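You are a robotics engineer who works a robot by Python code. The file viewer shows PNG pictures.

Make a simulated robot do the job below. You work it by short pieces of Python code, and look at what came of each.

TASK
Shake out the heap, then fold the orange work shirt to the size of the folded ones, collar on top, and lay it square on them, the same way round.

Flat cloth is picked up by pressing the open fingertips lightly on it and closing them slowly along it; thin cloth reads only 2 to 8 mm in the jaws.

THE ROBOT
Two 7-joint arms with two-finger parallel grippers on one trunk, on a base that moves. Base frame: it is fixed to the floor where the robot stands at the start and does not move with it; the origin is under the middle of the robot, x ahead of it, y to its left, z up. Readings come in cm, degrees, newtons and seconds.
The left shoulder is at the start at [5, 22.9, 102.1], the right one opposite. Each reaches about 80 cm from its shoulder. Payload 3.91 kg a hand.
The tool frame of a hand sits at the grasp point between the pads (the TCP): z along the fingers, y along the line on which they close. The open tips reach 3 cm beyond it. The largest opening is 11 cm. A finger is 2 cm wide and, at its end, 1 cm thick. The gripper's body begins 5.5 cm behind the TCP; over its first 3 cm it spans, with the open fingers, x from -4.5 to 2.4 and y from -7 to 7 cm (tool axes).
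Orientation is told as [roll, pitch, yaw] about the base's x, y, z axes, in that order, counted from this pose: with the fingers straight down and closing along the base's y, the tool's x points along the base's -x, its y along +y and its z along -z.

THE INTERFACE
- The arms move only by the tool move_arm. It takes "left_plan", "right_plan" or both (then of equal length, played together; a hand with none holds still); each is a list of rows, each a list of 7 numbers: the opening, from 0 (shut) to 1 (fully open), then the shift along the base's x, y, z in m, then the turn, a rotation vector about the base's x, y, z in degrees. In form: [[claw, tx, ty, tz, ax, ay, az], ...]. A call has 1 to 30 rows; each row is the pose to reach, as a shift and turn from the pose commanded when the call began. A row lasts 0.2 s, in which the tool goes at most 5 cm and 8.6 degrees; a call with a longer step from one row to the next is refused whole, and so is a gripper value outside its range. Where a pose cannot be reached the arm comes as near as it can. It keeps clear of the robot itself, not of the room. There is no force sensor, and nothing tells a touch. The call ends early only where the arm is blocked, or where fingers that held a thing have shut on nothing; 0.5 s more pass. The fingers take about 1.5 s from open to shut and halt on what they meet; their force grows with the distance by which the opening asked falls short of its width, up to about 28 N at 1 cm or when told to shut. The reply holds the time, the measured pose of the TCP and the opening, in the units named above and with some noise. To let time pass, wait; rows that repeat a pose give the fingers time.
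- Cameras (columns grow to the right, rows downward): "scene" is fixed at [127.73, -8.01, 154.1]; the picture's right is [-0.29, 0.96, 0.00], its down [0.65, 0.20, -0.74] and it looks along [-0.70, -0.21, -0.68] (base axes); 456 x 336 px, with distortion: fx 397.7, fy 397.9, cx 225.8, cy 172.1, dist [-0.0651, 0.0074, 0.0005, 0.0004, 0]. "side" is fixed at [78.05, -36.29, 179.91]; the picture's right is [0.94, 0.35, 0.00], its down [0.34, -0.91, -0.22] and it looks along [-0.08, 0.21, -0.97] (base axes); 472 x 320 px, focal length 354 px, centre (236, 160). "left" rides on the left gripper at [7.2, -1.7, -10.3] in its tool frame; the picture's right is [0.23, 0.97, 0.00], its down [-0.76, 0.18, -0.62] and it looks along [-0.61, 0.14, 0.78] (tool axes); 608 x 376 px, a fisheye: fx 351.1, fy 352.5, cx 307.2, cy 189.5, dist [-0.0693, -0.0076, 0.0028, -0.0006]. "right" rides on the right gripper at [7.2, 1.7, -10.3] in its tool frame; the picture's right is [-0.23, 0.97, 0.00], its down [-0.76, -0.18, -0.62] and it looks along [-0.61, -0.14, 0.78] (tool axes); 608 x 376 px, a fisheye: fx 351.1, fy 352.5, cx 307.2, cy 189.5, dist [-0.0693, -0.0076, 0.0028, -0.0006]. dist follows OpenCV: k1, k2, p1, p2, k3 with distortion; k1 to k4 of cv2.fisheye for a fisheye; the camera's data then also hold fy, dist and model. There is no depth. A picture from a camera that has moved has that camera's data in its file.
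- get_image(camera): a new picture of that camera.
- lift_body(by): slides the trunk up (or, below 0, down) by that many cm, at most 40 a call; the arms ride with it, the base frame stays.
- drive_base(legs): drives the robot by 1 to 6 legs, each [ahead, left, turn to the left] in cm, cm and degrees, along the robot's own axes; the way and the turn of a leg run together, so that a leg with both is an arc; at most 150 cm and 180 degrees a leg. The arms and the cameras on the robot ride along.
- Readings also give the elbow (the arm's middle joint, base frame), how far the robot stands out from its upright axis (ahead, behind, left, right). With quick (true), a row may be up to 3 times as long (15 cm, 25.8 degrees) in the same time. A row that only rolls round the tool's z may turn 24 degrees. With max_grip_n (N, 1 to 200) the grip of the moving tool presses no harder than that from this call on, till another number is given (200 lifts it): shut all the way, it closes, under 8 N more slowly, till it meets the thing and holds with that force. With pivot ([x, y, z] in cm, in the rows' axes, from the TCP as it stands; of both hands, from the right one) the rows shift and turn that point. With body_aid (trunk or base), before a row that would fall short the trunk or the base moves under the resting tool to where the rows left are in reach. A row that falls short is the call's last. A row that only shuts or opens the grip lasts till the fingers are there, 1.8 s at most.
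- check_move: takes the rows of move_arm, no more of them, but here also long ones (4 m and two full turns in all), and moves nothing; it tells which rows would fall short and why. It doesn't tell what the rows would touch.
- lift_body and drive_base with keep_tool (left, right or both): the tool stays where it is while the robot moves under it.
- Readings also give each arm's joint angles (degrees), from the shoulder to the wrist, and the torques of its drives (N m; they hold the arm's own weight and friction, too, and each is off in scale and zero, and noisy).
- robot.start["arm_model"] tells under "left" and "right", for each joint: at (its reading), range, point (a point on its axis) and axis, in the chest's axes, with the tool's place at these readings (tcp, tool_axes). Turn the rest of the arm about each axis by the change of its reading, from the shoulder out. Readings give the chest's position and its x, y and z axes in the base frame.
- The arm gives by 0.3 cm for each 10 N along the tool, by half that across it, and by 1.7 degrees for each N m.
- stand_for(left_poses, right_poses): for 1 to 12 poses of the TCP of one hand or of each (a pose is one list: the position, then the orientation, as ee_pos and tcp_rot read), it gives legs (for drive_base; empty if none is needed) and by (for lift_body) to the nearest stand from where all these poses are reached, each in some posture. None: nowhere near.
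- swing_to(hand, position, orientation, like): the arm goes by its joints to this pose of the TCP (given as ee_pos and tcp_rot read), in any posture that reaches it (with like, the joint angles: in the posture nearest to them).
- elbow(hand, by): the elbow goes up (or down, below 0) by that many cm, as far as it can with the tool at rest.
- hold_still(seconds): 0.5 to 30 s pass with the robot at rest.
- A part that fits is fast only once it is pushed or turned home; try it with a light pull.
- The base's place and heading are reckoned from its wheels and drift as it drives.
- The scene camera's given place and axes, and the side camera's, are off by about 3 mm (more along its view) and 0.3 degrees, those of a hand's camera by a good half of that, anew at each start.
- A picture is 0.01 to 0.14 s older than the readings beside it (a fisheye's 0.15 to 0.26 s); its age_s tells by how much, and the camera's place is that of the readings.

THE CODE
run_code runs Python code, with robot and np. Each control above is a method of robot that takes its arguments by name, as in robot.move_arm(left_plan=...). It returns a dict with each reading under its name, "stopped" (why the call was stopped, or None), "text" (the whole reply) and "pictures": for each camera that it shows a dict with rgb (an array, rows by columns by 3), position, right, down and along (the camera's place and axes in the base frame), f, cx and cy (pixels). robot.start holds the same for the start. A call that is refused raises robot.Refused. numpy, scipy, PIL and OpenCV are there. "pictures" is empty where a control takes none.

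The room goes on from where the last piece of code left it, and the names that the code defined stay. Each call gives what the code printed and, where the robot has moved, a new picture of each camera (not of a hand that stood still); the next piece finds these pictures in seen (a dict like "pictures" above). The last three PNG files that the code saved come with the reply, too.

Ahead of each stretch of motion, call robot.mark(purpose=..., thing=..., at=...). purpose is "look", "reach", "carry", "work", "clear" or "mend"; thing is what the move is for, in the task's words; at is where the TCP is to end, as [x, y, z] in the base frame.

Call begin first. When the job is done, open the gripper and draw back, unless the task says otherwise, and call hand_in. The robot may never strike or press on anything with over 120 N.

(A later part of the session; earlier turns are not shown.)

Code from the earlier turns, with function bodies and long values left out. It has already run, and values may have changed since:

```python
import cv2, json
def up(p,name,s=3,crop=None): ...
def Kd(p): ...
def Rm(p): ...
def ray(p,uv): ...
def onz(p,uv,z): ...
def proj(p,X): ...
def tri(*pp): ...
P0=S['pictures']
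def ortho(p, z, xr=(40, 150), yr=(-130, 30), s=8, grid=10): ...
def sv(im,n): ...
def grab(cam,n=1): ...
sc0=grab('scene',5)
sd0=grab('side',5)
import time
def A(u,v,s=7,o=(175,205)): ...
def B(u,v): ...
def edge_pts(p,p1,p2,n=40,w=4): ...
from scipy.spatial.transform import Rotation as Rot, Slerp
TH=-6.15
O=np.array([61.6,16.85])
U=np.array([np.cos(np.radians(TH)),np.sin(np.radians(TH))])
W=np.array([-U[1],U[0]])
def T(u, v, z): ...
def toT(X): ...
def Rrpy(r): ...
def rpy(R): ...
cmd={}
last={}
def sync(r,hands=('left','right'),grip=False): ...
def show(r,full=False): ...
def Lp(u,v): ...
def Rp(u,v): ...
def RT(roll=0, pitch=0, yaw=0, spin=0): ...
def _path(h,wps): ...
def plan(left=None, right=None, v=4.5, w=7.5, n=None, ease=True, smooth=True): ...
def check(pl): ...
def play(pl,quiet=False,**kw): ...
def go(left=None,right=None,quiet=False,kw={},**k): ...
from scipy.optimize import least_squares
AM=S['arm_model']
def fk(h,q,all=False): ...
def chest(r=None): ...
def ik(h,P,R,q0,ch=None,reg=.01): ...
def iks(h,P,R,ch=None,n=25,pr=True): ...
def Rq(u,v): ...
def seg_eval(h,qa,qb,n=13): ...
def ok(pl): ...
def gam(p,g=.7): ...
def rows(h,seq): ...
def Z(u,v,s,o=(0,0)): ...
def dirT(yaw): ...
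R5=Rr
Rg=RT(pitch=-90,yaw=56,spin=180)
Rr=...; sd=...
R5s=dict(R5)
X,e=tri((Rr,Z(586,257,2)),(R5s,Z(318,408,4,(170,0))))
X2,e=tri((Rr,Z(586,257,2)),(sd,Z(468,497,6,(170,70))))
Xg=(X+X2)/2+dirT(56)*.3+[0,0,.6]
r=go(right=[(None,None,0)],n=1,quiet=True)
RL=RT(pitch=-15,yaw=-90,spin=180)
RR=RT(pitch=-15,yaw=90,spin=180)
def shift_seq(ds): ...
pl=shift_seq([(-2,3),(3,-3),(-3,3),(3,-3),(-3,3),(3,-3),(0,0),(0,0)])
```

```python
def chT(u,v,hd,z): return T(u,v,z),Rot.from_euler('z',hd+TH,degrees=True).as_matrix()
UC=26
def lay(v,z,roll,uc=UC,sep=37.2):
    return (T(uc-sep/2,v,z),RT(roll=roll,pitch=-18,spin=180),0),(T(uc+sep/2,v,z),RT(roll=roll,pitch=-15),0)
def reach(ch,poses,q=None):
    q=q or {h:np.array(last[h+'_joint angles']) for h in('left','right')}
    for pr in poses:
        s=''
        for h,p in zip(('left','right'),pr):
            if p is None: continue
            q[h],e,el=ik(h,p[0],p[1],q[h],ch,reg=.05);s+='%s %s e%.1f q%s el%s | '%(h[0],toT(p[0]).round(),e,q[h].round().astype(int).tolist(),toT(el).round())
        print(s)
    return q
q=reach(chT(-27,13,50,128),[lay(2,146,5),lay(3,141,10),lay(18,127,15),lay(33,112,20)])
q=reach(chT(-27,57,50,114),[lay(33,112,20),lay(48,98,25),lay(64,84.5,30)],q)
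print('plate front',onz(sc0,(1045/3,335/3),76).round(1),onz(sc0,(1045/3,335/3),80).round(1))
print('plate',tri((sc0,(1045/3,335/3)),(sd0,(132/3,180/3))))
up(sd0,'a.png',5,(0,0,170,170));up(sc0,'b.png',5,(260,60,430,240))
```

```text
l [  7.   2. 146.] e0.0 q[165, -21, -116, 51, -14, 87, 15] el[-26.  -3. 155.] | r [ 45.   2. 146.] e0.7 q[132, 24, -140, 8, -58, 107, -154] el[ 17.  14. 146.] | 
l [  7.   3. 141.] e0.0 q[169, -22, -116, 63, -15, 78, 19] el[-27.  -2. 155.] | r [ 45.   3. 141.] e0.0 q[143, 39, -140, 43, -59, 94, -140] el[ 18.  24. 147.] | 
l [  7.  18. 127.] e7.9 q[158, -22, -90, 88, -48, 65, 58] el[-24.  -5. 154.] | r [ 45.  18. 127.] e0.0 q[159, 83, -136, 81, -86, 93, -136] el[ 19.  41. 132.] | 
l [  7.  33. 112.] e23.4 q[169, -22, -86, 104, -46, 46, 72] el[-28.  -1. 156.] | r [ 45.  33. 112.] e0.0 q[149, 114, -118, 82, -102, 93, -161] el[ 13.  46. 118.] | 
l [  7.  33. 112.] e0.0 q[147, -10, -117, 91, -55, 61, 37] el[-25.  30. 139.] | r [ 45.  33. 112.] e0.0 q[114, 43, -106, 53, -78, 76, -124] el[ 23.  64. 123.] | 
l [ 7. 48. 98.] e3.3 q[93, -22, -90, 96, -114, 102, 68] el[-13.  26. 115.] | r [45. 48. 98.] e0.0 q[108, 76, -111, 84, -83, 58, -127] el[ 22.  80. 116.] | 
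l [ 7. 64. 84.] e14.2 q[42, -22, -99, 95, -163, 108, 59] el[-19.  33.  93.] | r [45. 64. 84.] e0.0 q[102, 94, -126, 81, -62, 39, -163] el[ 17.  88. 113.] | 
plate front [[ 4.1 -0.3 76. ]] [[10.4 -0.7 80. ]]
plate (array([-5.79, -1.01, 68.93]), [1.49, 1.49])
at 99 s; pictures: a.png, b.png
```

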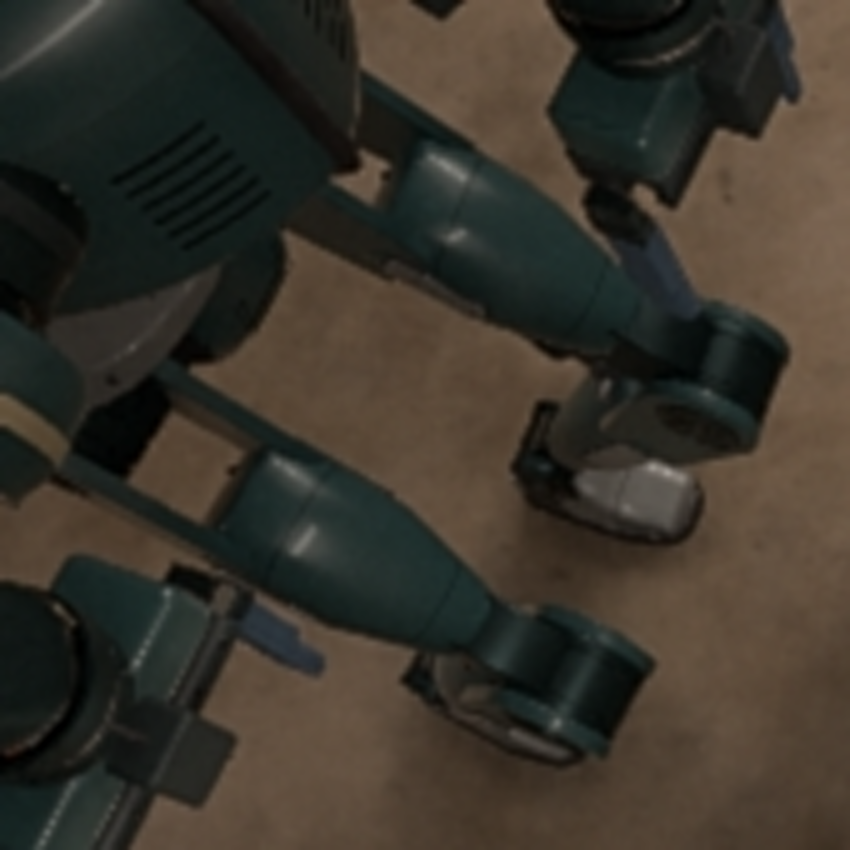

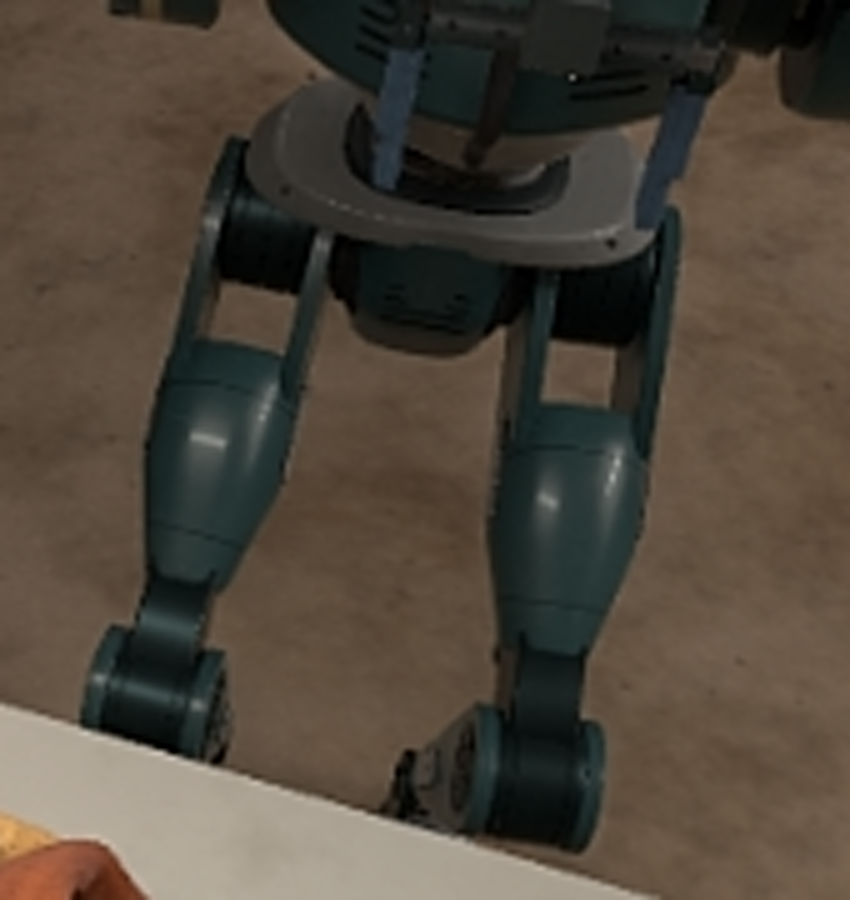

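```python
_M={h:(np.array(AM[h]['axis'])/np.linalg.norm(AM[h]['axis'],axis=1,keepdims=True),np.array(AM[h]['point'],float),np.array(AM[h]['at']),np.array(AM[h]['range'])) for h in AM}
def fkJ(h,q):
    ax,pt,at,_=_M[h];R=np.eye(3);t=np.zeros(3);A_=np.zeros((7,3));P_=np.zeros((7,3))
    for i in range(7):
        A_[i]=R@ax[i];P_[i]=R@pt[i]+t;Ri=cv2.Rodrigues(ax[i]*np.radians(q[i]-at[i]))[0];t=t+R@(pt[i]-Ri@pt[i]);R=R@Ri
    P=R@np.array(AM[h]['tcp'])+t
    return P,R@np.array(AM[h]['tool_axes']).T,np.vstack([np.cross(A_,P-P_).T,A_.T*30])*np.pi/180,P_
def ik(h,P,R,q0,ch=None,reg=.01,mg=2):
    c,C=ch or chest(); p=C.T@(np.array(P)-c); r=C.T@R; rg=_M[h][3].copy();rg[3,0]=18
    q0=np.clip(q0,rg[:,0]+mg+.1,rg[:,1]-mg-.1);cache={}
    def ev(q):
        k=q.tobytes()
        if k not in cache: cache[k]=fkJ(h,q)
        return cache[k]
    def f(q):
        a,b,_,_=ev(q); return np.r_[a-p,cv2.Rodrigues(b@r.T)[0].ravel()*30,(q-q0)*reg*.1]
    s=least_squares(f,q0,jac=lambda q:np.vstack([ev(q)[2],np.eye(7)*reg*.1]),bounds=(rg[:,0]+mg,rg[:,1]-mg),max_nfev=30,ftol=1e-4)
    return s.x,np.linalg.norm(s.fun[:6]),C@ev(s.x)[3][3]+c
t0=time.time()
for hd in(20,30,40):
  for ub in(-19,-23):
    print('hd',hd,'ub',ub)
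    for z,roll,cz in((145,5,128),(141,10,128),(126,15,128),(112,20,128),(112,20,114),(98,25,114),(84.5,30,114)):
        s=''
        for dv in range(-50,31,10):
            pr=lay(dv,z,roll);ch=chT(ub,0,hd,cz)
            el=ik('left',*pr[0][:2],[130,15,-110,80,-50,80,0],ch)[1];er=ik('right',*pr[1][:2],[120,30,-110,50,-60,80,-130],ch)[1]
            s+=' %3d:%s%s'%(dv,'L' if el<.3 else '.','R' if er<.3 else '.')
        print('  z',z,'cz',cz,s)
print(time.time()-t0)
```

```text
hd 20 ub -19
  z 145 cz 128  -50:L. -40:L. -30:L. -20:L. -10:L.   0:LR  10:LR  20:.R  30:.R
  z 141 cz 128  -50:L. -40:L. -30:L. -20:L. -10:L.   0:LR  10:LR  20:.R  30:.R
  z 126 cz 128  -50:L. -40:L. -30:L. -20:LR -10:LR   0:LR  10:.R  20:.R  30:.R
  z 112 cz 128  -50:L. -40:L. -30:L. -20:LR -10:LR   0:LR  10:.R  20:.R  30:.R
  z 112 cz 114  -50:L. -40:L. -30:L. -20:LR -10:LR   0:LR  10:.R  20:.R  30:.R
  z 98 cz 114  -50:L. -40:L. -30:L. -20:LR -10:LR   0:LR  10:.R  20:.R  30:.R
  z 84.5 cz 114  -50:L. -40:L. -30:L. -20:LR -10:LR   0:.R  10:.R  20:.R  30:..
hd 20 ub -23
  z 145 cz 128  -50:L. -40:L. -30:L. -20:L. -10:L.   0:L.  10:..  20:..  30:..
  z 141 cz 128  -50:L. -40:L. -30:L. -20:L. -10:L.   0:L.  10:.R  20:.R  30:..
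  z 126 cz 128  -50:L. -40:L. -30:L. -20:L. -10:LR   0:LR  10:.R  20:.R  30:.R
  z 112 cz 128  -50:L. -40:L. -30:L. -20:LR -10:LR   0:LR  10:.R  20:.R  30:.R
  z 112 cz 114  -50:L. -40:L. -30:L. -20:L. -10:LR   0:LR  10:.R  20:.R  30:.R
  z 98 cz 114  -50:L. -40:L. -30:L. -20:LR -10:LR   0:LR  10:.R  20:.R  30:..
  z 84.5 cz 114  -50:L. -40:L. -30:L. -20:LR -10:LR   0:LR  10:.R  20:.R  30:..
hd 30 ub -19
  z 145 cz 128  -50:L. -40:L. -30:L. -20:L. -10:L.   0:LR  10:.R  20:.R  30:.R
  z 141 cz 128  -50:L. -40:L. -30:L. -20:L. -10:LR   0:LR  10:.R  20:.R  30:.R
  z 126 cz 128  -50:L. -40:L. -30:L. -20:LR -10:LR   0:LR  10:.R  20:.R  30:.R
  z 112 cz 128  -50:L. -40:L. -30:LR -20:LR -10:LR   0:.R  10:.R  20:.R  30:.R
  z 112 cz 114  -50:L. -40:L. -30:L. -20:LR -10:LR   0:LR  10:.R  20:.R  30:.R
  z 98 cz 114  -50:L. -40:L. -30:LR -20:LR -10:LR   0:.R  10:.R  20:.R  30:.R
  z 84.5 cz 114  -50:L. -40:L. -30:LR -20:LR -10:LR   0:.R  10:.R  20:.R  30:..
hd 30 ub -23
  z 145 cz 128  -50:L. -40:L. -30:L. -20:L. -10:L.   0:LR  10:.R  20:.R  30:..
  z 141 cz 128  -50:L. -40:L. -30:L. -20:L. -10:L.   0:LR  10:.R  20:.R  30:.R
  z 126 cz 128  -50:L. -40:L. -30:L. -20:LR -10:LR   0:LR  10:.R  20:.R  30:.R
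  z 112 cz 128  -50:L. -40:L. -30:L. -20:LR -10:LR   0:.R  10:.R  20:.R  30:.R
  z 112 cz 114  -50:L. -40:L. -30:L. -20:LR -10:LR   0:LR  10:.R  20:.R  30:.R
  z 98 cz 114  -50:L. -40:L. -30:L. -20:LR -10:LR   0:.R  10:.R  20:.R  30:.R
  z 84.5 cz 114  -50:L. -40:L. -30:L. -20:LR -10:LR   0:.R  10:.R  20:.R  30:..
hd 40 ub -19
  z 145 cz 128  -50:L. -40:L. -30:L. -20:L. -10:LR   0:LR  10:.R  20:..  30:..
  z 141 cz 128  -50:L. -40:L. -30:L. -20:LR -10:LR   0:LR  10:.R  20:..  30:..
  z 126 cz 128  -50:L. -40:L. -30:LR -20:LR -10:LR   0:LR  10:.R  20:.R  30:.R
  z 112 cz 128  -50:L. -40:L. -30:LR -20:LR -10:LR   0:.R  10:.R  20:.R  30:.R
  z 112 cz 114  -50:L. -40:L. -30:LR -20:LR -10:LR   0:.R  10:.R  20:.R  30:.R
  z 98 cz 114  -50:L. -40:L. -30:LR -20:LR -10:LR   0:.R  10:.R  20:.R  30:.R
  z 84.5 cz 114  -50:L. -40:L. -30:LR -20:LR -10:LR   0:.R  10:.R  20:.R  30:..
hd 40 ub -23
  z 145 cz 128  -50:L. -40:L. -30:L. -20:L. -10:LR   0:LR  10:.R  20:.R  30:..
  z 141 cz 128  -50:L. -40:L. -30:L. -20:L. -10:LR   0:LR  10:.R  20:.R  30:..
  z 126 cz 128  -50:L. -40:L. -30:L. -20:LR -10:LR   0:.R  10:.R  20:.R  30:.R
  z 112 cz 128  -50:L. -40:L. -30:LR -20:LR -10:LR   0:.R  10:.R  20:.R  30:.R
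  z 112 cz 114  -50:L. -40:L. -30:LR -20:LR -10:LR   0:.R  10:.R  20:.R  30:.R
  z 98 cz 114  -50:L. -40:L. -30:LR -20:LR -10:LR   0:.R  10:.R  20:.R  30:..
  z 84.5 cz 114  -50:L. -40:L. -30:LR -20:LR -10:LR   0:.R  10:.R  20:..  30:..
4.336543798446655
at 99 s; pictures: none, as the robot has not moved
```

```python
print('toe L',onz(sd0,(700/5,500/5),3).round(1),'toe R',onz(sd0,(560/5,765/5),3).round(1))
for uv in((648/2,97/2),(666/2,97/2)): print('leg foot',toT(onz(P0['left'],uv,0)).round(1))
print('leg foot R cam',toT(onz(P0['right'],(900/2,88/2),0)).round(1), toT(tri((P0['left'],(657/2,97/2)),(P0['right'],(902/2,88/2)))[0]))
for uv in((665/2,325/2),(724/2,342/2)): print('leg top',toT(onz(P0['left'],uv,70)).round(1),toT(onz(P0['left'],uv,74)).round(1))
print('right leg',toT(onz(P0['right'],(226/2,180/2),0)).round(1))
L=grab('left',3);Rr=grab('right',3)
up(gam(L,.6),'a.png',4,(330,0,608,190));up(gam(Rr,.6),'b.png',4,(0,0,278,190))
```

```text
toe L [[ 4.5 14.5  3. ]] toe R [[  2.8 -17.2   3. ]]
leg foot [[3.6 6.2 0. ]]
leg foot [[2.5 3.3 0. ]]
leg foot R cam [[ 3.8  4.2 -0. ]] [2.3409376  5.39023294 4.09      ]
leg top [[ 3.9  7.4 70. ]] [[ 1.5  8.6 74. ]]
leg top [[ 3.8  2.1 70. ]] [[ 1.4  3.8 74. ]]
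right leg [[  3.6 136.7   0. ]]
at 101 s; pictures: a.png, b.png
```

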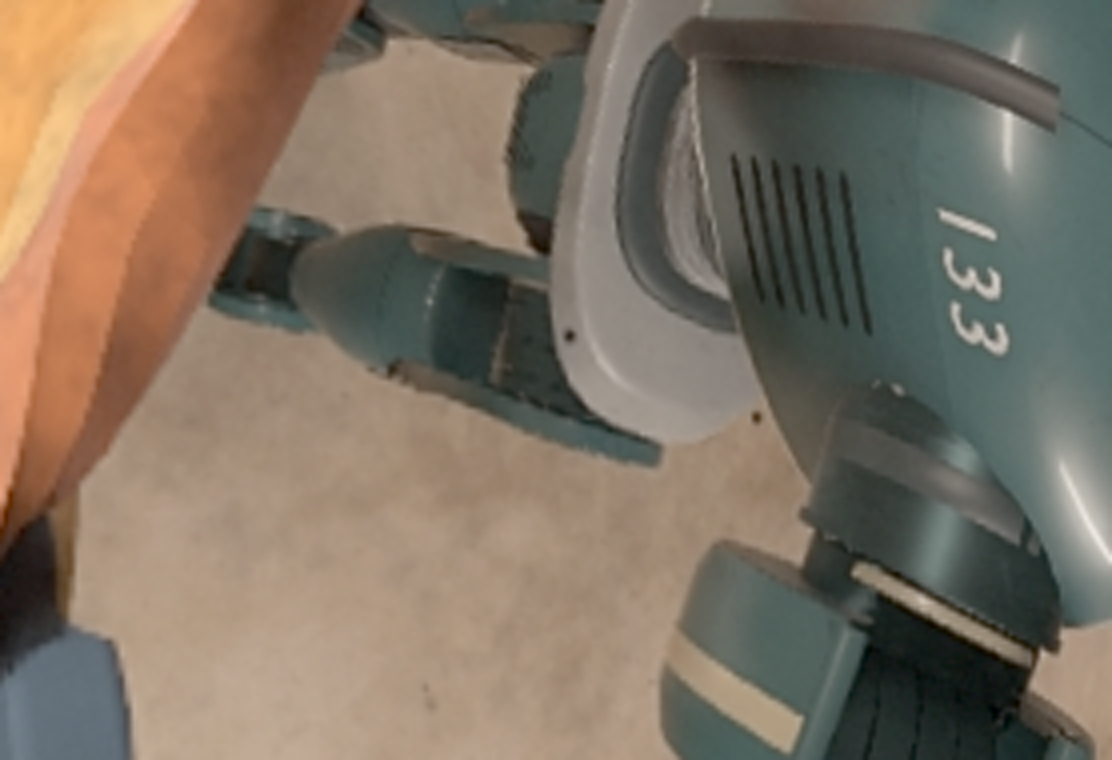

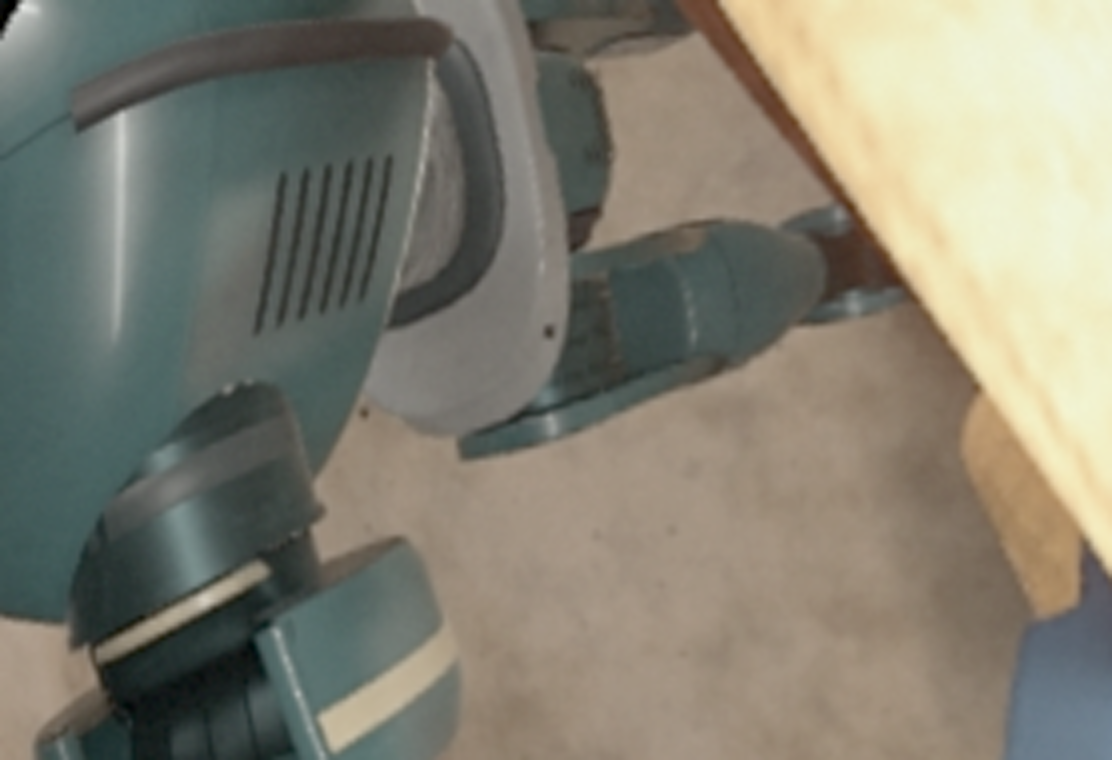

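```python
c,C=chest();c0=np.r_[c[:2],0]
def ony(p,uv,y):
    v=C.T@ray(p,uv)[0];o=C.T@(p['position']-c0);return (o+v*(y-o[1])/v[1]).round(1)
for n,uv,y in(('knee',(245,265),14.5),('knee rim',(210,300),18.5),('thigh',(432,310),14.5),('plate screw',(570,335),13),('hip outer',(655,462),21)):
    print(n,ony(L,Z(*uv,4,(330,0)),y))
# mirrored point in the right camera
def mir(p):
    q=dict(p);M=C@np.diag([1,-1,1])@C.T;return M
M=C@np.diag([1,-1,1])@C.T
print('chest tip',C.T@(tri((L,Z(680,35,4,(330,0))),(Rr,Z(450,35,4)))[0]-c0))
```

```text
knee [ 54.5  14.5 194. ]
knee rim [-21.7  18.5 -62. ]
thigh [ 52.4  14.5 179. ]
plate screw [ 30.6  13.  139.1]
hip outer [-131.1   21.   -81. ]
chest tip [ 1.78489804e+01 -1.01970233e-01  1.20880000e+02]
at 101 s; pictures: none, as the robot has not moved
```

```python
for n,uv,zs in(('knee centre',(255,265),(46,52,58)),('knee front',(205,270),(46,52,58)),('thigh bulge',(295,275),(58,64,70)),('thigh top',(432,310),(72,78,84)),('plate',(552,290),(100,104)),('hip outer',(655,462),(90,95))):
    print(n,[(C.T@(onz(L,Z(*uv,4,(330,0)),z)[0]-c0)).round(0).tolist() for z in zs])
print('other knee from R', [(C.T@(onz(Rr,Z(620,25,4),z)[0]-c0)).round(0).tolist() for z in (60,66,72)])
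print('L sees right knee', [(C.T@(onz(L,Z(360,50,4,(330,0)),z)[0]-c0)).round(0).tolist() for z in (46,52,58)])
```

```text
knee centre [[7.0, 12.0, 46.0], [9.0, 12.0, 52.0], [11.0, 12.0, 58.0]]
knee front [[11.0, 14.0, 46.0], [13.0, 14.0, 52.0], [15.0, 14.0, 58.0]]
thigh bulge [[8.0, 12.0, 58.0], [10.0, 12.0, 64.0], [12.0, 12.0, 70.0]]
thigh top [[2.0, 12.0, 72.0], [5.0, 12.0, 78.0], [8.0, 12.0, 84.0]]
plate [[9.0, 9.0, 100.0], [11.0, 10.0, 104.0]]
hip outer [[-8.0, 16.0, 90.0], [-4.0, 16.0, 95.0]]
other knee from R [[-5.0, 14.0, 60.0], [-2.0, 12.0, 66.0], [1.0, 11.0, 72.0]]
L sees right knee [[2.0, -10.0, 46.0], [5.0, -9.0, 52.0], [7.0, -7.0, 58.0]]
at 101 s; pictures: none, as the robot has not moved
```

```python
def lay(v,z,roll,uc=UC,sep=37.2,pl_=-22,pr_=-15):
    return (T(uc-sep/2,v,z),RT(roll=roll,pitch=pl_,spin=180),0),(T(uc+sep/2,v,z),RT(roll=roll,pitch=pr_),0)
for hd in(28,35):
    print('hd',hd)
    for z,roll,cz in((146,0,128),(141,5,128),(122,5,128),(122,15,128),(103,15,128),(103,15,115),(84.5,30,128),(84.5,30,115)):
        okl=[];okr=[]
        for dv in range(-36,19,3):
            pr=lay(dv,z,roll);ch=chT(-21,0,hd,cz)
            if ik('left',*pr[0][:2],[130,15,-110,80,-50,80,0],ch,mg=4)[1]<.3: okl.append(dv)
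            if ik('right',*pr[1][:2],[120,30,-110,50,-60,80,-130],ch,mg=4)[1]<.3: okr.append(dv)
        print('  z',z,'roll',roll,'cz',cz,'R from',min(okr) if okr else None,'L up to',max(okl))
```

```text
hd 28
  z 146 roll 0 cz 128 R from 0 L up to 9
  z 141 roll 5 cz 128 R from -9 L up to 6
  z 122 roll 5 cz 128 R from -21 L up to 3
  z 122 roll 15 cz 128 R from -24 L up to 0
  z 103 roll 15 cz 128 R from -24 L up to 0
  z 103 roll 15 cz 115 R from -27 L up to 0
  z 84.5 roll 30 cz 128 R from -18 L up to -3
  z 84.5 roll 30 cz 115 R from -27 L up to -6
hd 35
  z 146 roll 0 cz 128 R from -6 L up to 6
  z 141 roll 5 cz 128 R from -12 L up to 6
  z 122 roll 5 cz 128 R from -24 L up to 3
  z 122 roll 15 cz 128 R from -30 L up to -3
  z 103 roll 15 cz 128 R from -30 L up to -3
  z 103 roll 15 cz 115 R from -30 L up to -3
  z 84.5 roll 30 cz 128 R from -24 L up to -6
  z 84.5 roll 30 cz 115 R from -33 L up to -9
at 101 s; pictures: none, as the robot has not moved
```

```python
def rebase(pose,chA,chB):
    Mx=chB[1]@chA[1].T; return (chB[0]+Mx@(pose[0]-chA[0]),Mx@pose[1],pose[2])
chG=chT(-21,11,35,chest()[0][2])
tg=[rebase(p,chG,chest()) for p in lay(6,147,0)]
print([toT(p[0]).round(1) for p in tg])
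def pair_path(a,b,n):
    # keeps the hands' distance while their line turns
    ca,cb=(a[0][0]+a[1][0])/2,(b[0][0]+b[1][0])/2;da,db=a[1][0]-a[0][0],b[1][0]-b[0][0]
    aa,ab=np.arctan2(da[1],da[0]),np.arctan2(db[1],db[0]);ab=aa+(ab-aa+np.pi)%(2*np.pi)-np.pi;o=[[],[]]
    for s in np.linspace(0,1,n+1)[1:]:
        c_=ca+(cb-ca)*s;l=(1-s)*np.linalg.norm(da[:2])+s*np.linalg.norm(db[:2]);an=aa+(ab-aa)*s
        d=np.r_[l*np.cos(an),l*np.sin(an),(1-s)*da[2]+s*db[2]]
        for k in(0,1): o[k].append((c_+d*(k-.5),Slerp([0,1],Rot.from_matrix([a[k][1],b[k][1]]))(s).as_matrix(),b[k][2]))
    return o
pp=pair_path([cmd['left'],cmd['right']],tg,4)
pl=plan(left=pp[0],right=pp[1],v=3.5,w=6)
ok(pl)
def leg_to(u,v,hd):
    x,y,h=last['robot x, y, heading'];d=T(u,v,0)[:2]-[x,y];dh=hd+TH-h;a=np.radians(h+dh/2)
    k=1 if abs(dh)<.1 else np.radians(dh/2)/np.sin(np.radians(dh/2))
    return [round(float(k*(d[0]*np.cos(a)+d[1]*np.sin(a))),1),round(float(k*(-d[0]*np.sin(a)+d[1]*np.cos(a))),1),round(float(dh),1)]
print(leg_to(-21,11,35))
```

```text
[array([  0.3,  47.1, 147. ]), array([ 30.7,  68.5, 147. ])]
12 rows: every row is in reach
[11.7, 21.7, 35.1]
at 101 s; pictures: scene, side
```

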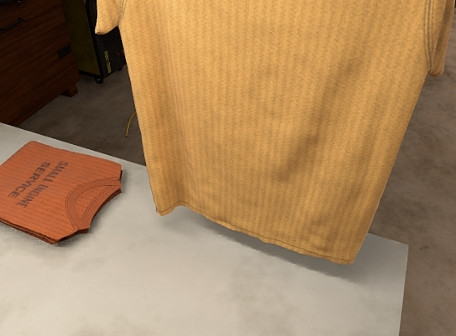

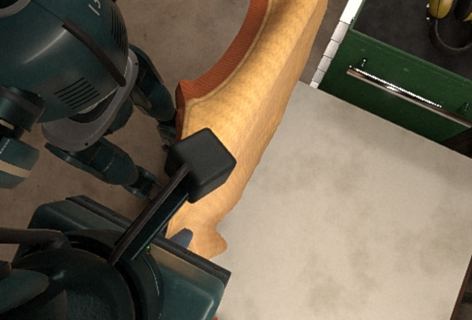

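```python
robot.mark(purpose='carry',thing='orange work shirt, to be spread face down on the table',at=T(44.6,6,147).tolist())
r=play(pl)
if not r.get('bad'):
    r=robot.drive_base(legs=[leg_to(-21,11,35)]);show(r);sync(r)
    print(toT(np.r_[r['robot x, y, heading'][:2],0]))
    robot.hold_still(seconds=1)
```

```text
t 104.3 stopped None base [32.45, -15.03, -6.3] chest [32.25, -15.03, 128.15]
  left [56.73, -29.98, 147.09] T [  0.2  47.1 147.1] [0.2, 22.1, 138.7] w 0.28 q [155.0, -0.2, -86.9, 77.1, -42.9, 88.9, 50.7] elb [52.39, 3.59, 156.3]
  right [84.69, -54.54, 147.17] T [ 30.6  68.5 147.2] [0.1, -14.9, -41.5] w 0.33 q [133.7, 13.5, -131.7, 16.7, -58.9, 110.0, -149.8] elb [56.8, -46.6, 148.28]
t 110.2 stopped stopped in leg 1: the robot was blocked (the scanner: something stands in the base's way); the commanded pose is now the measured one base [37.37, -4.01, 11.0] chest [37.46, -4.33, 128.14]
  left [65.27, -11.3, 147.08] T [  6.7  27.6 147.1] [0.2, 22.0, 156.1] w 0.28 q [155.0, -0.2, -86.9, 77.1, -42.9, 88.9, 50.7] elb [51.2, 19.51, 156.3]
  right [99.26, -26.43, 147.13] T [ 42.1  39.  147.1] [0.1, -14.9, -24.2] w 0.33 q [133.9, 13.8, -131.7, 17.4, -58.9, 109.8, -149.5] elb [70.31, -27.31, 148.3]
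time: 110.2
left_ee_pos: [65.27, -11.3, 147.08]
left_tcp_rot: [0.2, 22.0, 156.1]
left_gripper_width: 0.28
left_joint angles: [155.0, -0.2, -86.9, 77.1, -42.9, 88.9, 50.7]
left_joint torques: [7.19, 6.28, 3.35, -4.86, -0.28, -0.03, -0.06]
left_elbow: [51.2, 19.51, 156.3]
right_ee_pos: [99.26, -26.43, 147.13]
right_tcp_rot: [0.1, -14.9, -24.2]
right_gripper_width: 0.33
right_joint angles: [133.9, 13.8, -131.7, 17.4, -58.9, 109.8, -149.5]
right_joint torques: [13.82, -2.26, 1.21, -3.67, -0.36, -0.44, -0.04]
right_elbow: [70.31, -27.31, 148.3]
trunk travel left (down, up): [-50.1, 0.2]
robot x, y, heading: [37.37, -4.01, 11.0]
stands out: [60.0, 30.0, 30.0, 38.0]
chest position: [37.46, -4.33, 1
[-21.8557839   23.33574962   0.        ]
at 111 s; pictures: scene, right, left, side
```

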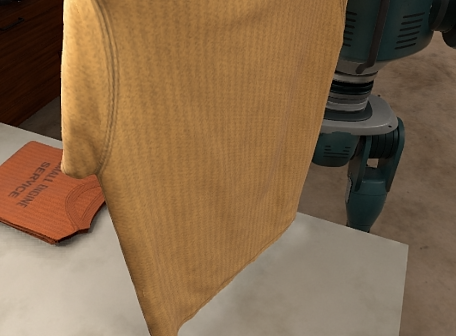

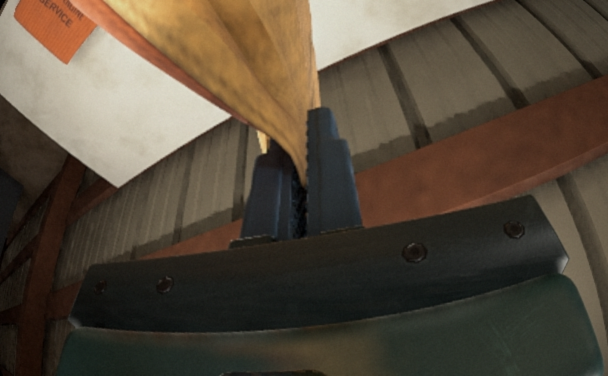

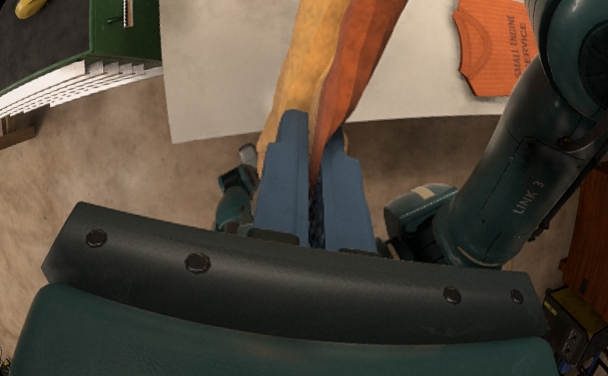

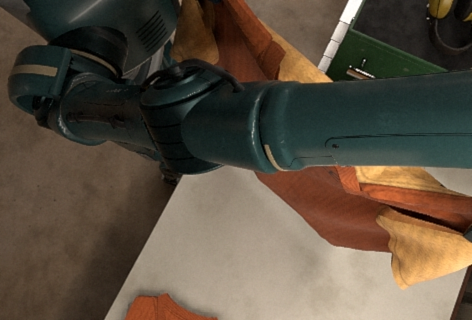

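```python
print(r['text'][560:])
for ub,vb in((-22,27),(-24,24),(-26,20),(-28,14)):
  for hd in(40,50,60):
    s='ub %d vb %d hd %d: '%(ub,vb,hd)
    for v,z,roll in((2.5,145,10),(2.5,142,10),(8,137,12),(14,131,12),(20,125,12),(26,119,12)):
        pr=lay(v,z,roll,pl_=-25,pr_=-28);ch=chT(ub,vb,hd,128.2)
        ql,el,_=ik('left',*pr[0][:2],[150,0,-90,80,-45,85,30],ch,mg=3);qr,er,_=ik('right',*pr[1][:2],[130,20,-125,40,-60,90,-140],ch,mg=3)
        s+=' v%g:L%.1f R%.1f(%d)'%(v,el,er,qr[3])
    print(s)
```

```text
eft (down, up): [-50.1, 0.2]
robot x, y, heading: [37.37, -4.01, 11.0]
stands out: [60.0, 30.0, 30.0, 38.0]
chest position: [37.46, -4.33, 128.14]
chest axes: [[0.9819, 0.1893, -0.0001], [-0.1893, 0.9819, 0.0], [0.0001, 0.0, 1.0]]
stopped in leg 1: the robot was blocked (the scanner: something stands in the base's way); the commanded pose is now the measured one
ub -22 vb 27 hd 40:  v2.5:L0.0 R1.6(21) v2.5:L0.0 R0.3(21) v8:L0.0 R0.0(58) v14:L0.0 R0.0(78) v20:L0.0 R0.0(92) v26:L0.9 R0.0(101)
ub -22 vb 27 hd 50:  v2.5:L0.0 R0.0(35) v2.5:L0.0 R0.0(46) v8:L0.0 R0.0(71) v14:L0.0 R0.0(89) v20:L0.0 R0.0(101) v26:L3.5 R0.0(109)
ub -22 vb 27 hd 60:  v2.5:L0.0 R0.0(53) v2.5:L0.0 R0.0(60) v8:L0.0 R0.0(81) v14:L0.0 R0.0(96) v20:L0.1 R0.0(107) v26:L5.8 R0.0(114)
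ub -24 vb 24 hd 40:  v2.5:L0.0 R1.3(21) v2.5:L0.0 R0.0(21) v8:L0.0 R0.0(58) v14:L0.0 R0.0(78) v20:L0.0 R0.0(90) v26:L3.6 R0.0(98)
ub -24 vb 24 hd 50:  v2.5:L0.0 R0.0(37) v2.5:L0.0 R0.0(47) v8:L0.0 R0.0(71) v14:L0.0 R0.0(87) v20:L0.5 R0.0(98) v26:L6.4 R0.0(105)
ub -24 vb 24 hd 60:  v2.5:L0.0 R0.0(53) v2.5:L0.0 R0.0(61) v8:L0.0 R0.0(80) v14:L0.0 R0.0(94) v20:L3.0 R0.0(104) v26:L8.6 R0.0(110)
ub -26 vb 20 hd 40:  v2.5:L0.0 R0.8(21) v2.5:L0.0 R0.0(29) v8:L0.0 R0.0(59) v14:L0.0 R0.0(77) v20:L1.3 R0.0(88) v26:L7.2 R0.0(95)
ub -26 vb 20 hd 50:  v2.5:L0.0 R0.0(41) v2.5:L0.0 R0.0(50) v8:L0.0 R0.0(71) v14:L0.0 R0.0(86) v20:L4.1 R0.0(96) v26:L10.0 R0.0(101)
ub -26 vb 20 hd 60:  v2.5:L0.0 R0.0(55) v2.5:L0.0 R0.0(62) v8:L0.0 R0.0(80) v14:L1.8 R0.0(92) v20:L6.4 R0.0(101) v26:L11.8 R0.0(105)
ub -28 vb 14 hd 40:  v2.5:L0.0 R0.0(23) v2.5:L0.0 R0.0(38) v8:L0.0 R0.0(61) v14:L1.2 R0.0(76) v20:L6.5 R0.0(85) v26:L12.4 R0.0(90)
ub -28 vb 14 hd 50:  v2.5:L0.0 R0.0(46) v2.5:L0.0 R0.0(54) v8:L0.1 R0.0(72) v14:L4.0 R0.0(84) v20:L9.0 R0.0(92) v26:L14.9 R0.0(95)
ub -28 vb 14 hd 60:  v2.5:L1.1 R0.0(57) v2.5:L0.6 R0.0(64) v8:L2.7 R0.0(79) v14:L6.2 R0.0(90) v20:L10.7 R0.0(96) v26:L16.2 R0.0(97)
at 111 s; pictures: none, as the robot has not moved
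```

```python
robot.mark(purpose='carry',thing='orange work shirt, to be spread face down on the table',at=T(44.6,3,145).tolist())
r=robot.drive_base(legs=[leg_to(-23,28,50)]);show(r);sync(r);print(toT(np.r_[r['robot x, y, heading'][:2],0]))
def lay(v,z,roll,uc=UC,sep=37.2,pl_=-25,pr_=-27):
    return (T(uc-sep/2,v,z),RT(roll=roll,pitch=pl_,spin=180),0),(T(uc+sep/2,v,z),RT(roll=roll,pitch=pr_),0)
if not r['stopped']:
    pp=pair_path([cmd['left'],cmd['right']],lay(3,145,8),2)
    pl=plan(left=pp[0],right=pp[1],v=2,w=3)
    if ok(pl): play(pl); robot.hold_still(seconds=1.5)
```

```text
t 113.5 stopped stopped in leg 1: the robot was blocked (the scanner: something stands in the base's way); the commanded pose is now the measured one base [37.41, -4.43, 11.9] chest [37.33, -4.46, 128.13]
  left [65.26, -10.87, 147.07] T [  6.6  27.2 147.1] [0.2, 22.0, 157.2] w 0.28 q [155.0, -0.2, -86.9, 77.1, -42.9, 88.9, 50.7] elb [50.61, 19.59, 156.31]
  right [99.57, -25.27, 147.11] T [ 42.3  37.8 147.1] [0.1, -14.9, -23.0] w 0.33 q [133.9, 13.8, -131.7, 17.4, -58.9, 109.8, -149.5] elb [70.6, -26.8, 148.29]
time: 113.5
left_ee_pos: [65.26, -10.87, 147.07]
left_tcp_rot: [0.2, 22.0, 157.2]
left_gripper_width: 0.28
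left_joint angles: [155.0, -0.2, -86.9, 77.1, -42.9, 88.9, 50.7]
left_joint torques: [7.22, 6.05, 3.4, -4.83, -0.25, -0.04, -0.05]
left_elbow: [50.61, 19.59, 156.31]
right_ee_pos: [99.57, -25.27, 147.11]
right_tcp_rot: [0.1, -14.9, -23.0]
right_gripper_width: 0.33
right_joint angles: [133.9, 13.8, -131.7, 17.4, -58.9, 109.8, -149.5]
right_joint torques: [13.87, -2.23, 1.28, -3.49, -0.38, -0.44, -0.02]
right_elbow: [70.6, -26.8, 148.29]
trunk travel left (down, up): [-50.1, 0.2]
robot x, y, heading: [37.41, -4.43, 11.9]
stands out: [60.0, 30.0, 30.0, 38.0]
chest position: [37.33, -4.46, 
[-21.77101877  23.74904718   0.        ]
at 114 s; pictures: scene, right, left, side
```

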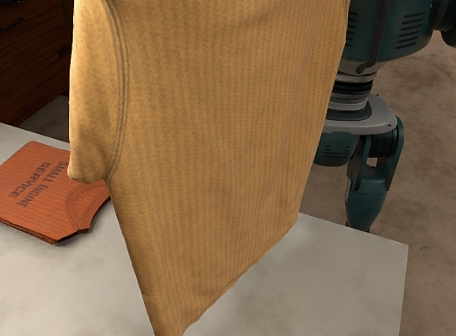

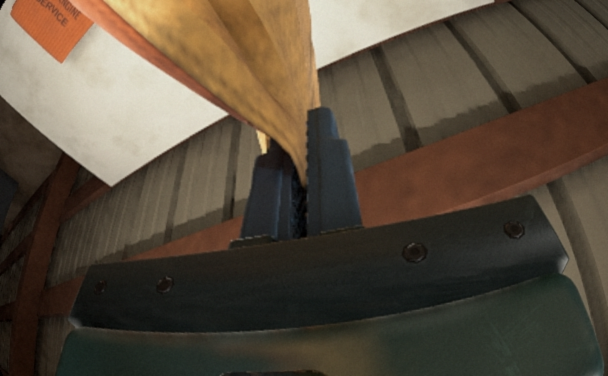

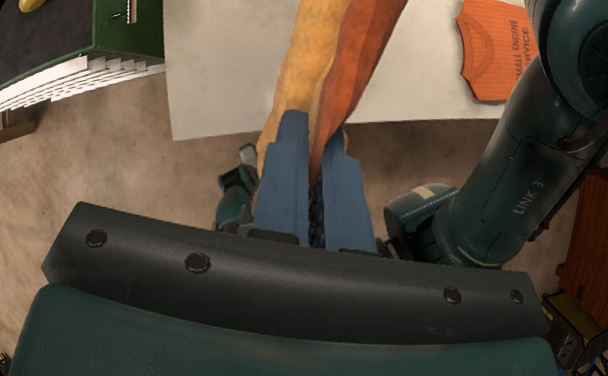

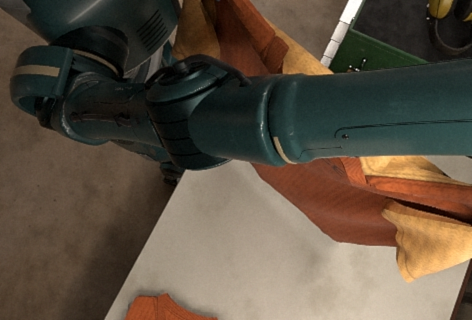

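```python
L=grab('left',4);sc=grab('scene',4);sd=grab('side',4)
up(gam(L,.6),'a.png',5,(140,90,380,270));up(gam(sc,.6),'b.png',5,(290,70,456,270));up(gam(sd,.5),'c.png',6,(90,90,240,240))
print(robot.stand_for(left_poses=[np.r_[lay(3,145,8)[0][0],rpy(lay(3,145,8)[0][1])].tolist()],right_poses=[np.r_[lay(3,145,8)[1][0],rpy(lay(3,145,8)[1][1])].tolist()]) if 'lay' in globals() else '')
```

```text
{'stopped': None, 'text': 'legs: None\nby: None', 'legs': None, 'by': None, 'pictures': {}}
at 114 s; pictures: scene, side, a.png, b.png, c.png
```

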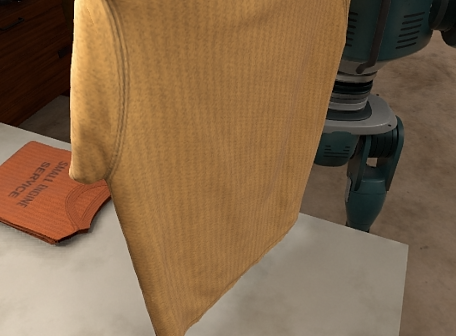

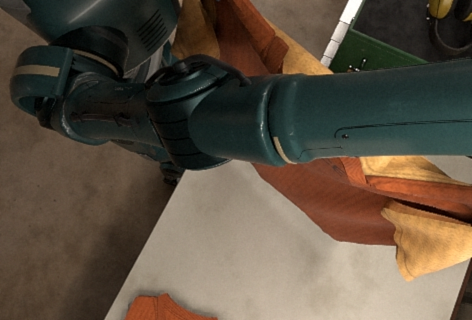

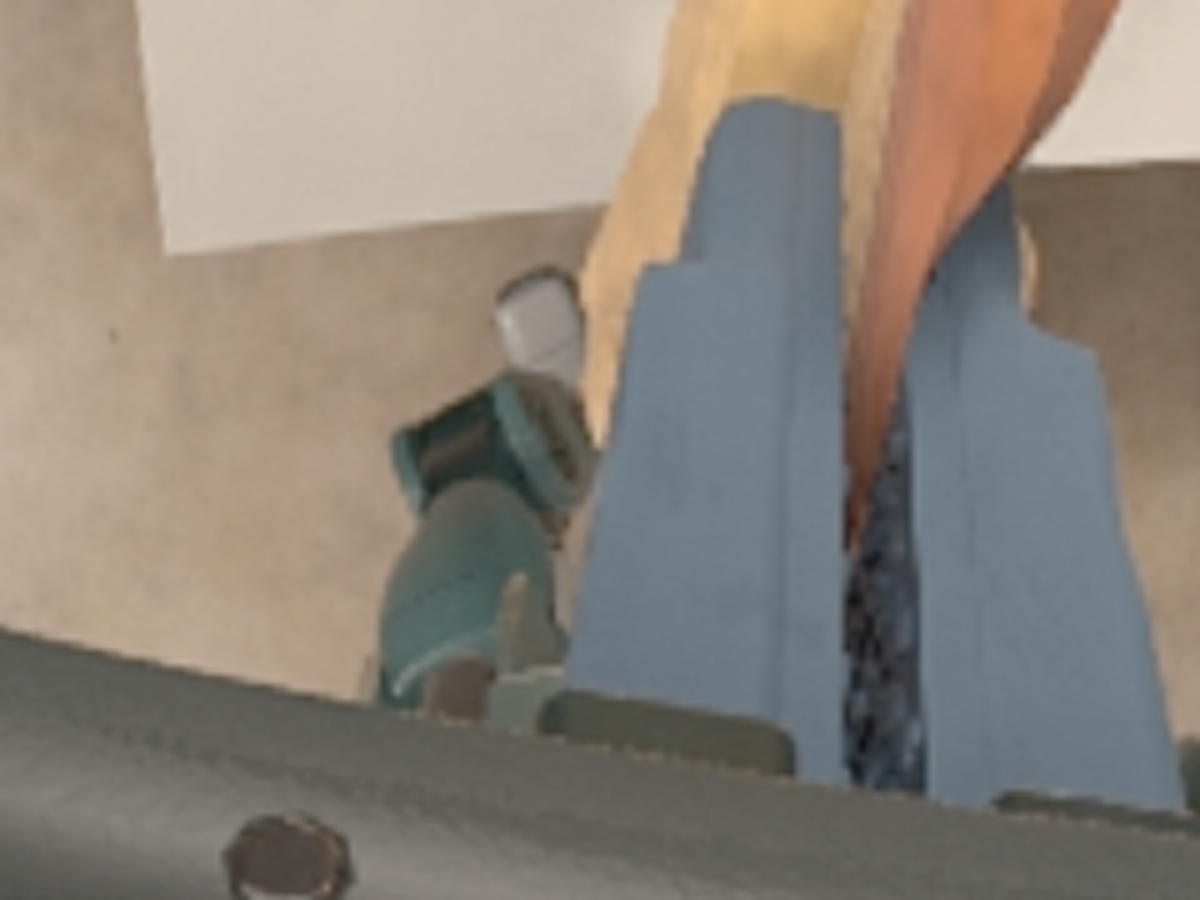

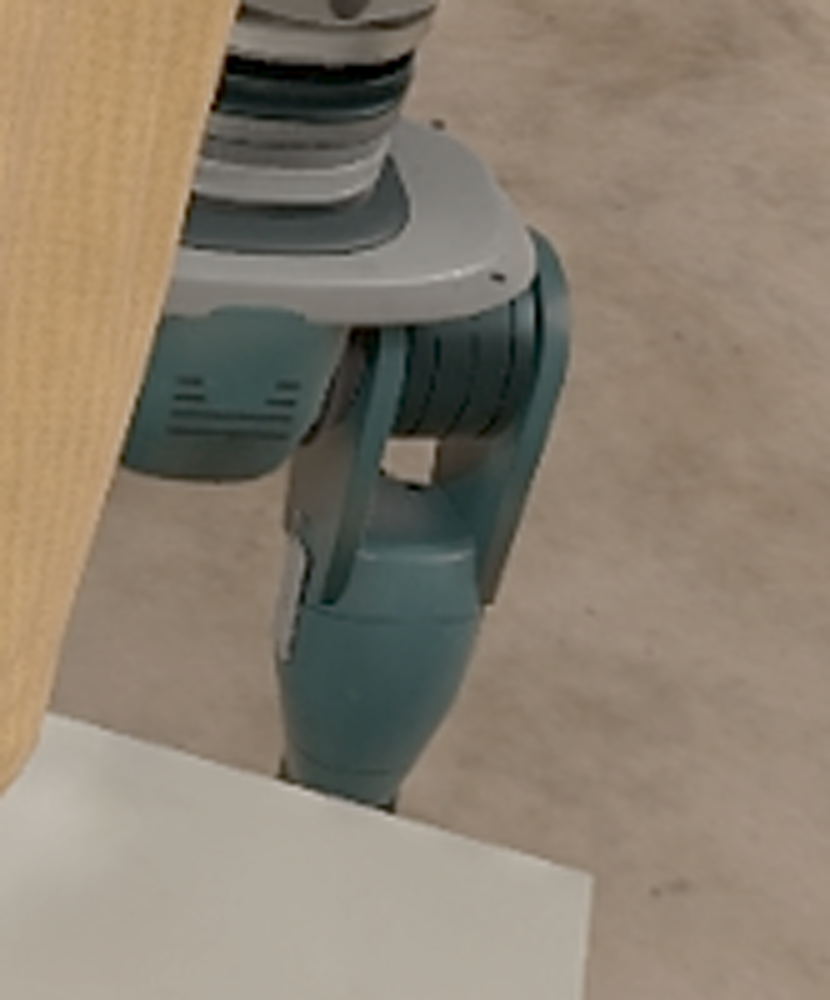

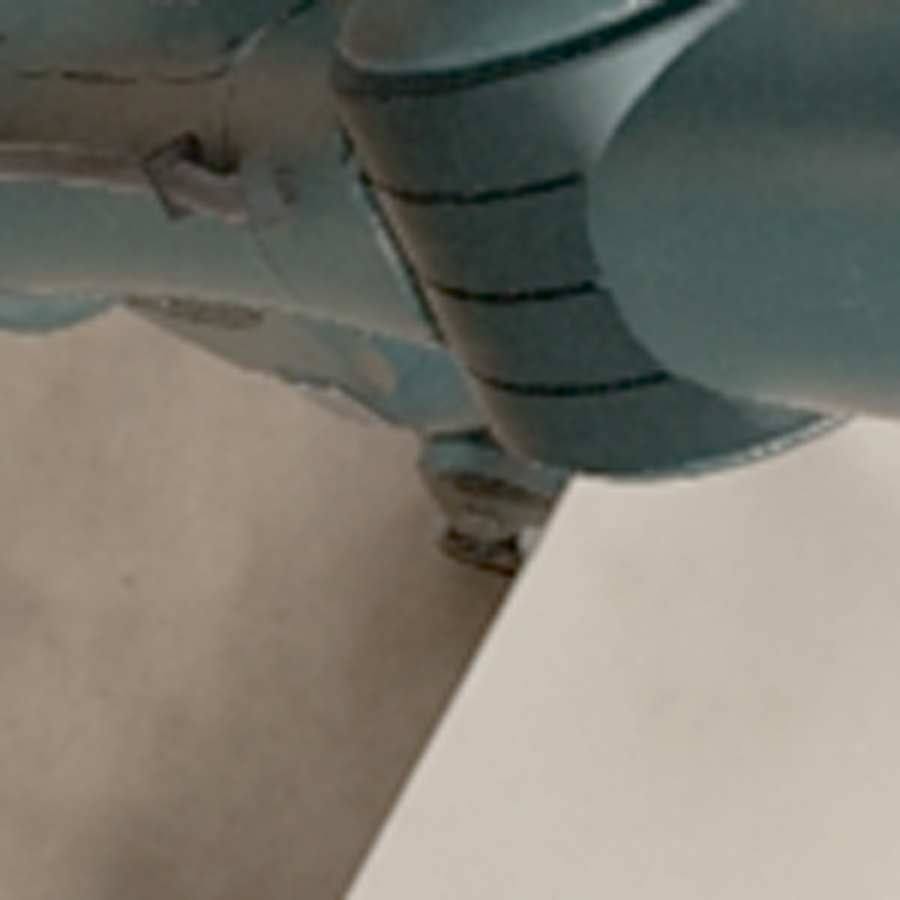

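```python
h0=last['robot x, y, heading'][2]-TH
l1=leg_to(-24,30,h0);print(l1)
r=robot.drive_base(legs=[l1,[0,0,round(50-h0,1)]]);show(r);sync(r);print(toT(np.r_[r['robot x, y, heading'][:2],0]))
```

```text
[-4.1, -5.3, 0.0]
t 119.3 stopped stopped in leg 2: the robot was blocked (the scanner: something stands in the base's way); the commanded pose is now the measured one base [34.39, -10.67, 23.2] chest [34.52, -10.45, 128.16]
  left [63.17, -11.38, 147.07] T [  4.6  27.9 147.1] [0.2, 22.0, 168.3] w 0.28 q [155.0, -0.2, -86.9, 77.1, -42.9, 88.9, 50.7] elb [42.78, 15.7, 156.28]
  right [99.58, -18.9, 147.12] T [ 41.6  31.5 147.1] [0.1, -14.9, -11.9] w 0.33 q [134.2, 14.0, -131.7, 18.2, -58.8, 109.6, -149.1] elb [71.4, -26.09, 148.4]
time: 119.3
left_ee_pos: [63.17, -11.38, 147.07]
left_tcp_rot: [0.2, 22.0, 168.3]
left_gripper_width: 0.28
left_joint angles: [155.0, -0.2, -86.9, 77.1, -42.9, 88.9, 50.7]
left_joint torques: [7.16, 6.13, 3.29, -4.93, -0.3, -0.04, -0.05]
left_elbow: [42.78, 15.7, 156.28]
right_ee_pos: [99.58, -18.9, 147.12]
right_tcp_rot: [0.1, -14.9, -11.9]
right_gripper_width: 0.33
right_joint angles: [134.2, 14.0, -131.7, 18.2, -58.8, 109.6, -149.1]
right_joint torques: [13.84, -2.45, 1.34, -3.56, -0.38, -0.43, -0.04]
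right_elbow: [71.4, -26.09, 148.4]
trunk travel left (down, up): [-50.1, 0.2]
robot x, y, heading: [34.39, -10.67, 23.2]
stands out: [60.0, 30.0, 30.0, 38.0]
chest position: [34.52, -10.45, 
[-24.10513602  30.27667283   0.        ]
at 119 s; pictures: scene, right, left, side
```

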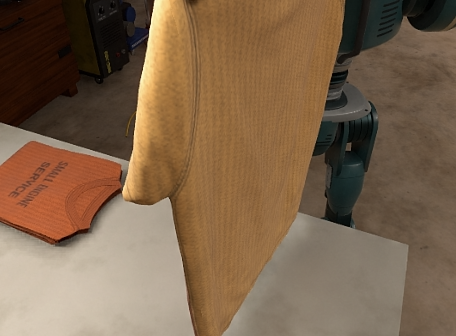

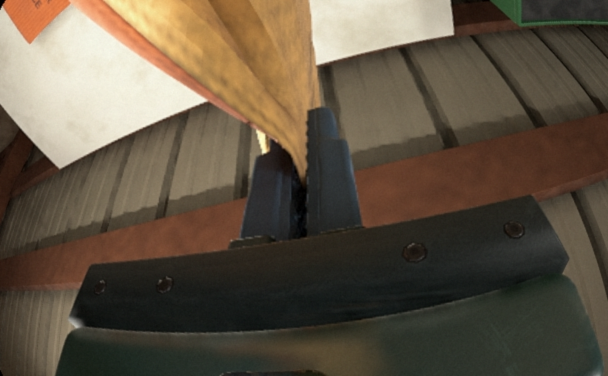

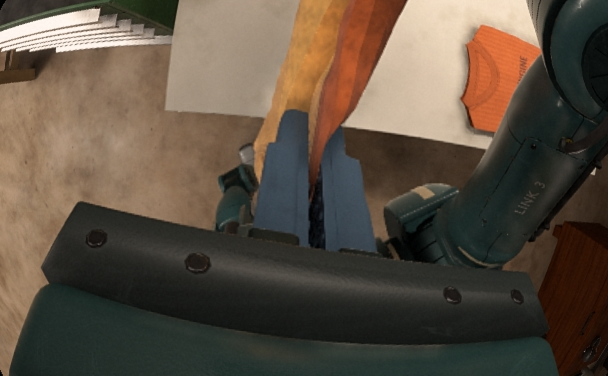

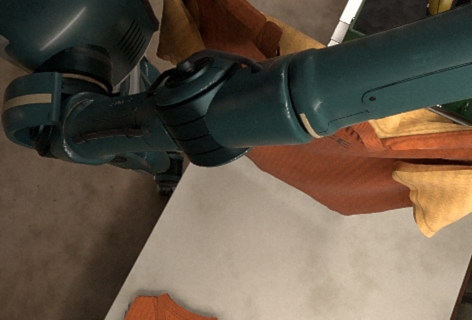

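```python
for ub,vb in((-26.7,23),(-26.7,26),(-26.7,29)):
  for hd in(45,52,60):
    s='ub %g vb %d hd %d: '%(ub,vb,hd)
    for v,z,roll in((3,144,10),(3,141,10),(8,137,10),(14,131,10),(20,125,8),(23,121,5)):
        pr=lay(v,z,roll,uc=25.5);ch=chT(ub,vb,hd,128.2)
        ql,el,_=ik('left',*pr[0][:2],[150,0,-90,80,-45,85,30],ch,mg=3);qr,er,_=ik('right',*pr[1][:2],[130,20,-125,40,-60,90,-140],ch,mg=3)
        s+=' v%g:L%.1f R%.1f(%d)'%(v,el,er,qr[3])
    print(s)
```

```text
ub -26.7 vb 23 hd 45:  v3:L0.0 R0.3(21) v3:L0.0 R0.0(33) v8:L0.0 R0.0(58) v14:L0.0 R0.0(76) v20:L0.0 R0.0(88) v23:L2.0 R0.0(92)
ub -26.7 vb 23 hd 52:  v3:L0.0 R0.0(38) v3:L0.0 R0.0(48) v8:L0.0 R0.0(66) v14:L0.0 R0.0(83) v20:L1.9 R0.0(93) v23:L4.2 R0.0(97)
ub -26.7 vb 23 hd 60:  v3:L0.0 R0.0(51) v3:L0.0 R0.0(58) v8:L0.0 R0.0(74) v14:L0.1 R0.0(89) v20:L4.1 R0.0(98) v23:L6.5 R0.0(102)
ub -26.7 vb 26 hd 45:  v3:L0.0 R1.6(21) v3:L0.0 R0.3(21) v8:L0.0 R0.0(51) v14:L0.0 R0.0(72) v20:L0.0 R0.0(85) v23:L0.0 R0.0(90)
ub -26.7 vb 26 hd 52:  v3:L0.0 R0.0(25) v3:L0.0 R0.0(39) v8:L0.0 R0.0(61) v14:L0.0 R0.0(79) v20:L0.0 R0.0(91) v23:L2.1 R0.0(96)
ub -26.7 vb 26 hd 60:  v3:L0.0 R0.0(43) v3:L0.0 R0.0(52) v8:L0.0 R0.0(70) v14:L0.0 R0.0(86) v20:L2.4 R0.0(96) v23:L4.6 R0.0(100)
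ub -26.7 vb 29 hd 45:  v3:L0.0 R2.9(21) v3:L0.0 R1.7(21) v8:L0.0 R0.0(43) v14:L0.0 R0.0(68) v20:L0.0 R0.0(82) v23:L0.0 R0.0(87)
ub -26.7 vb 29 hd 52:  v3:L0.0 R1.0(21) v3:L0.0 R0.0(25) v8:L0.0 R0.0(55) v14:L0.0 R0.0(76) v20:L0.0 R0.0(88) v23:L0.0 R0.0(93)
ub -26.7 vb 29 hd 60:  v3:L0.0 R0.0(33) v3:L0.0 R0.0(44) v8:L0.0 R0.0(65) v14:L0.0 R0.0(83) v20:L0.7 R0.0(94) v23:L2.7 R0.0(99)
at 119 s; pictures: none, as the robot has not moved
```

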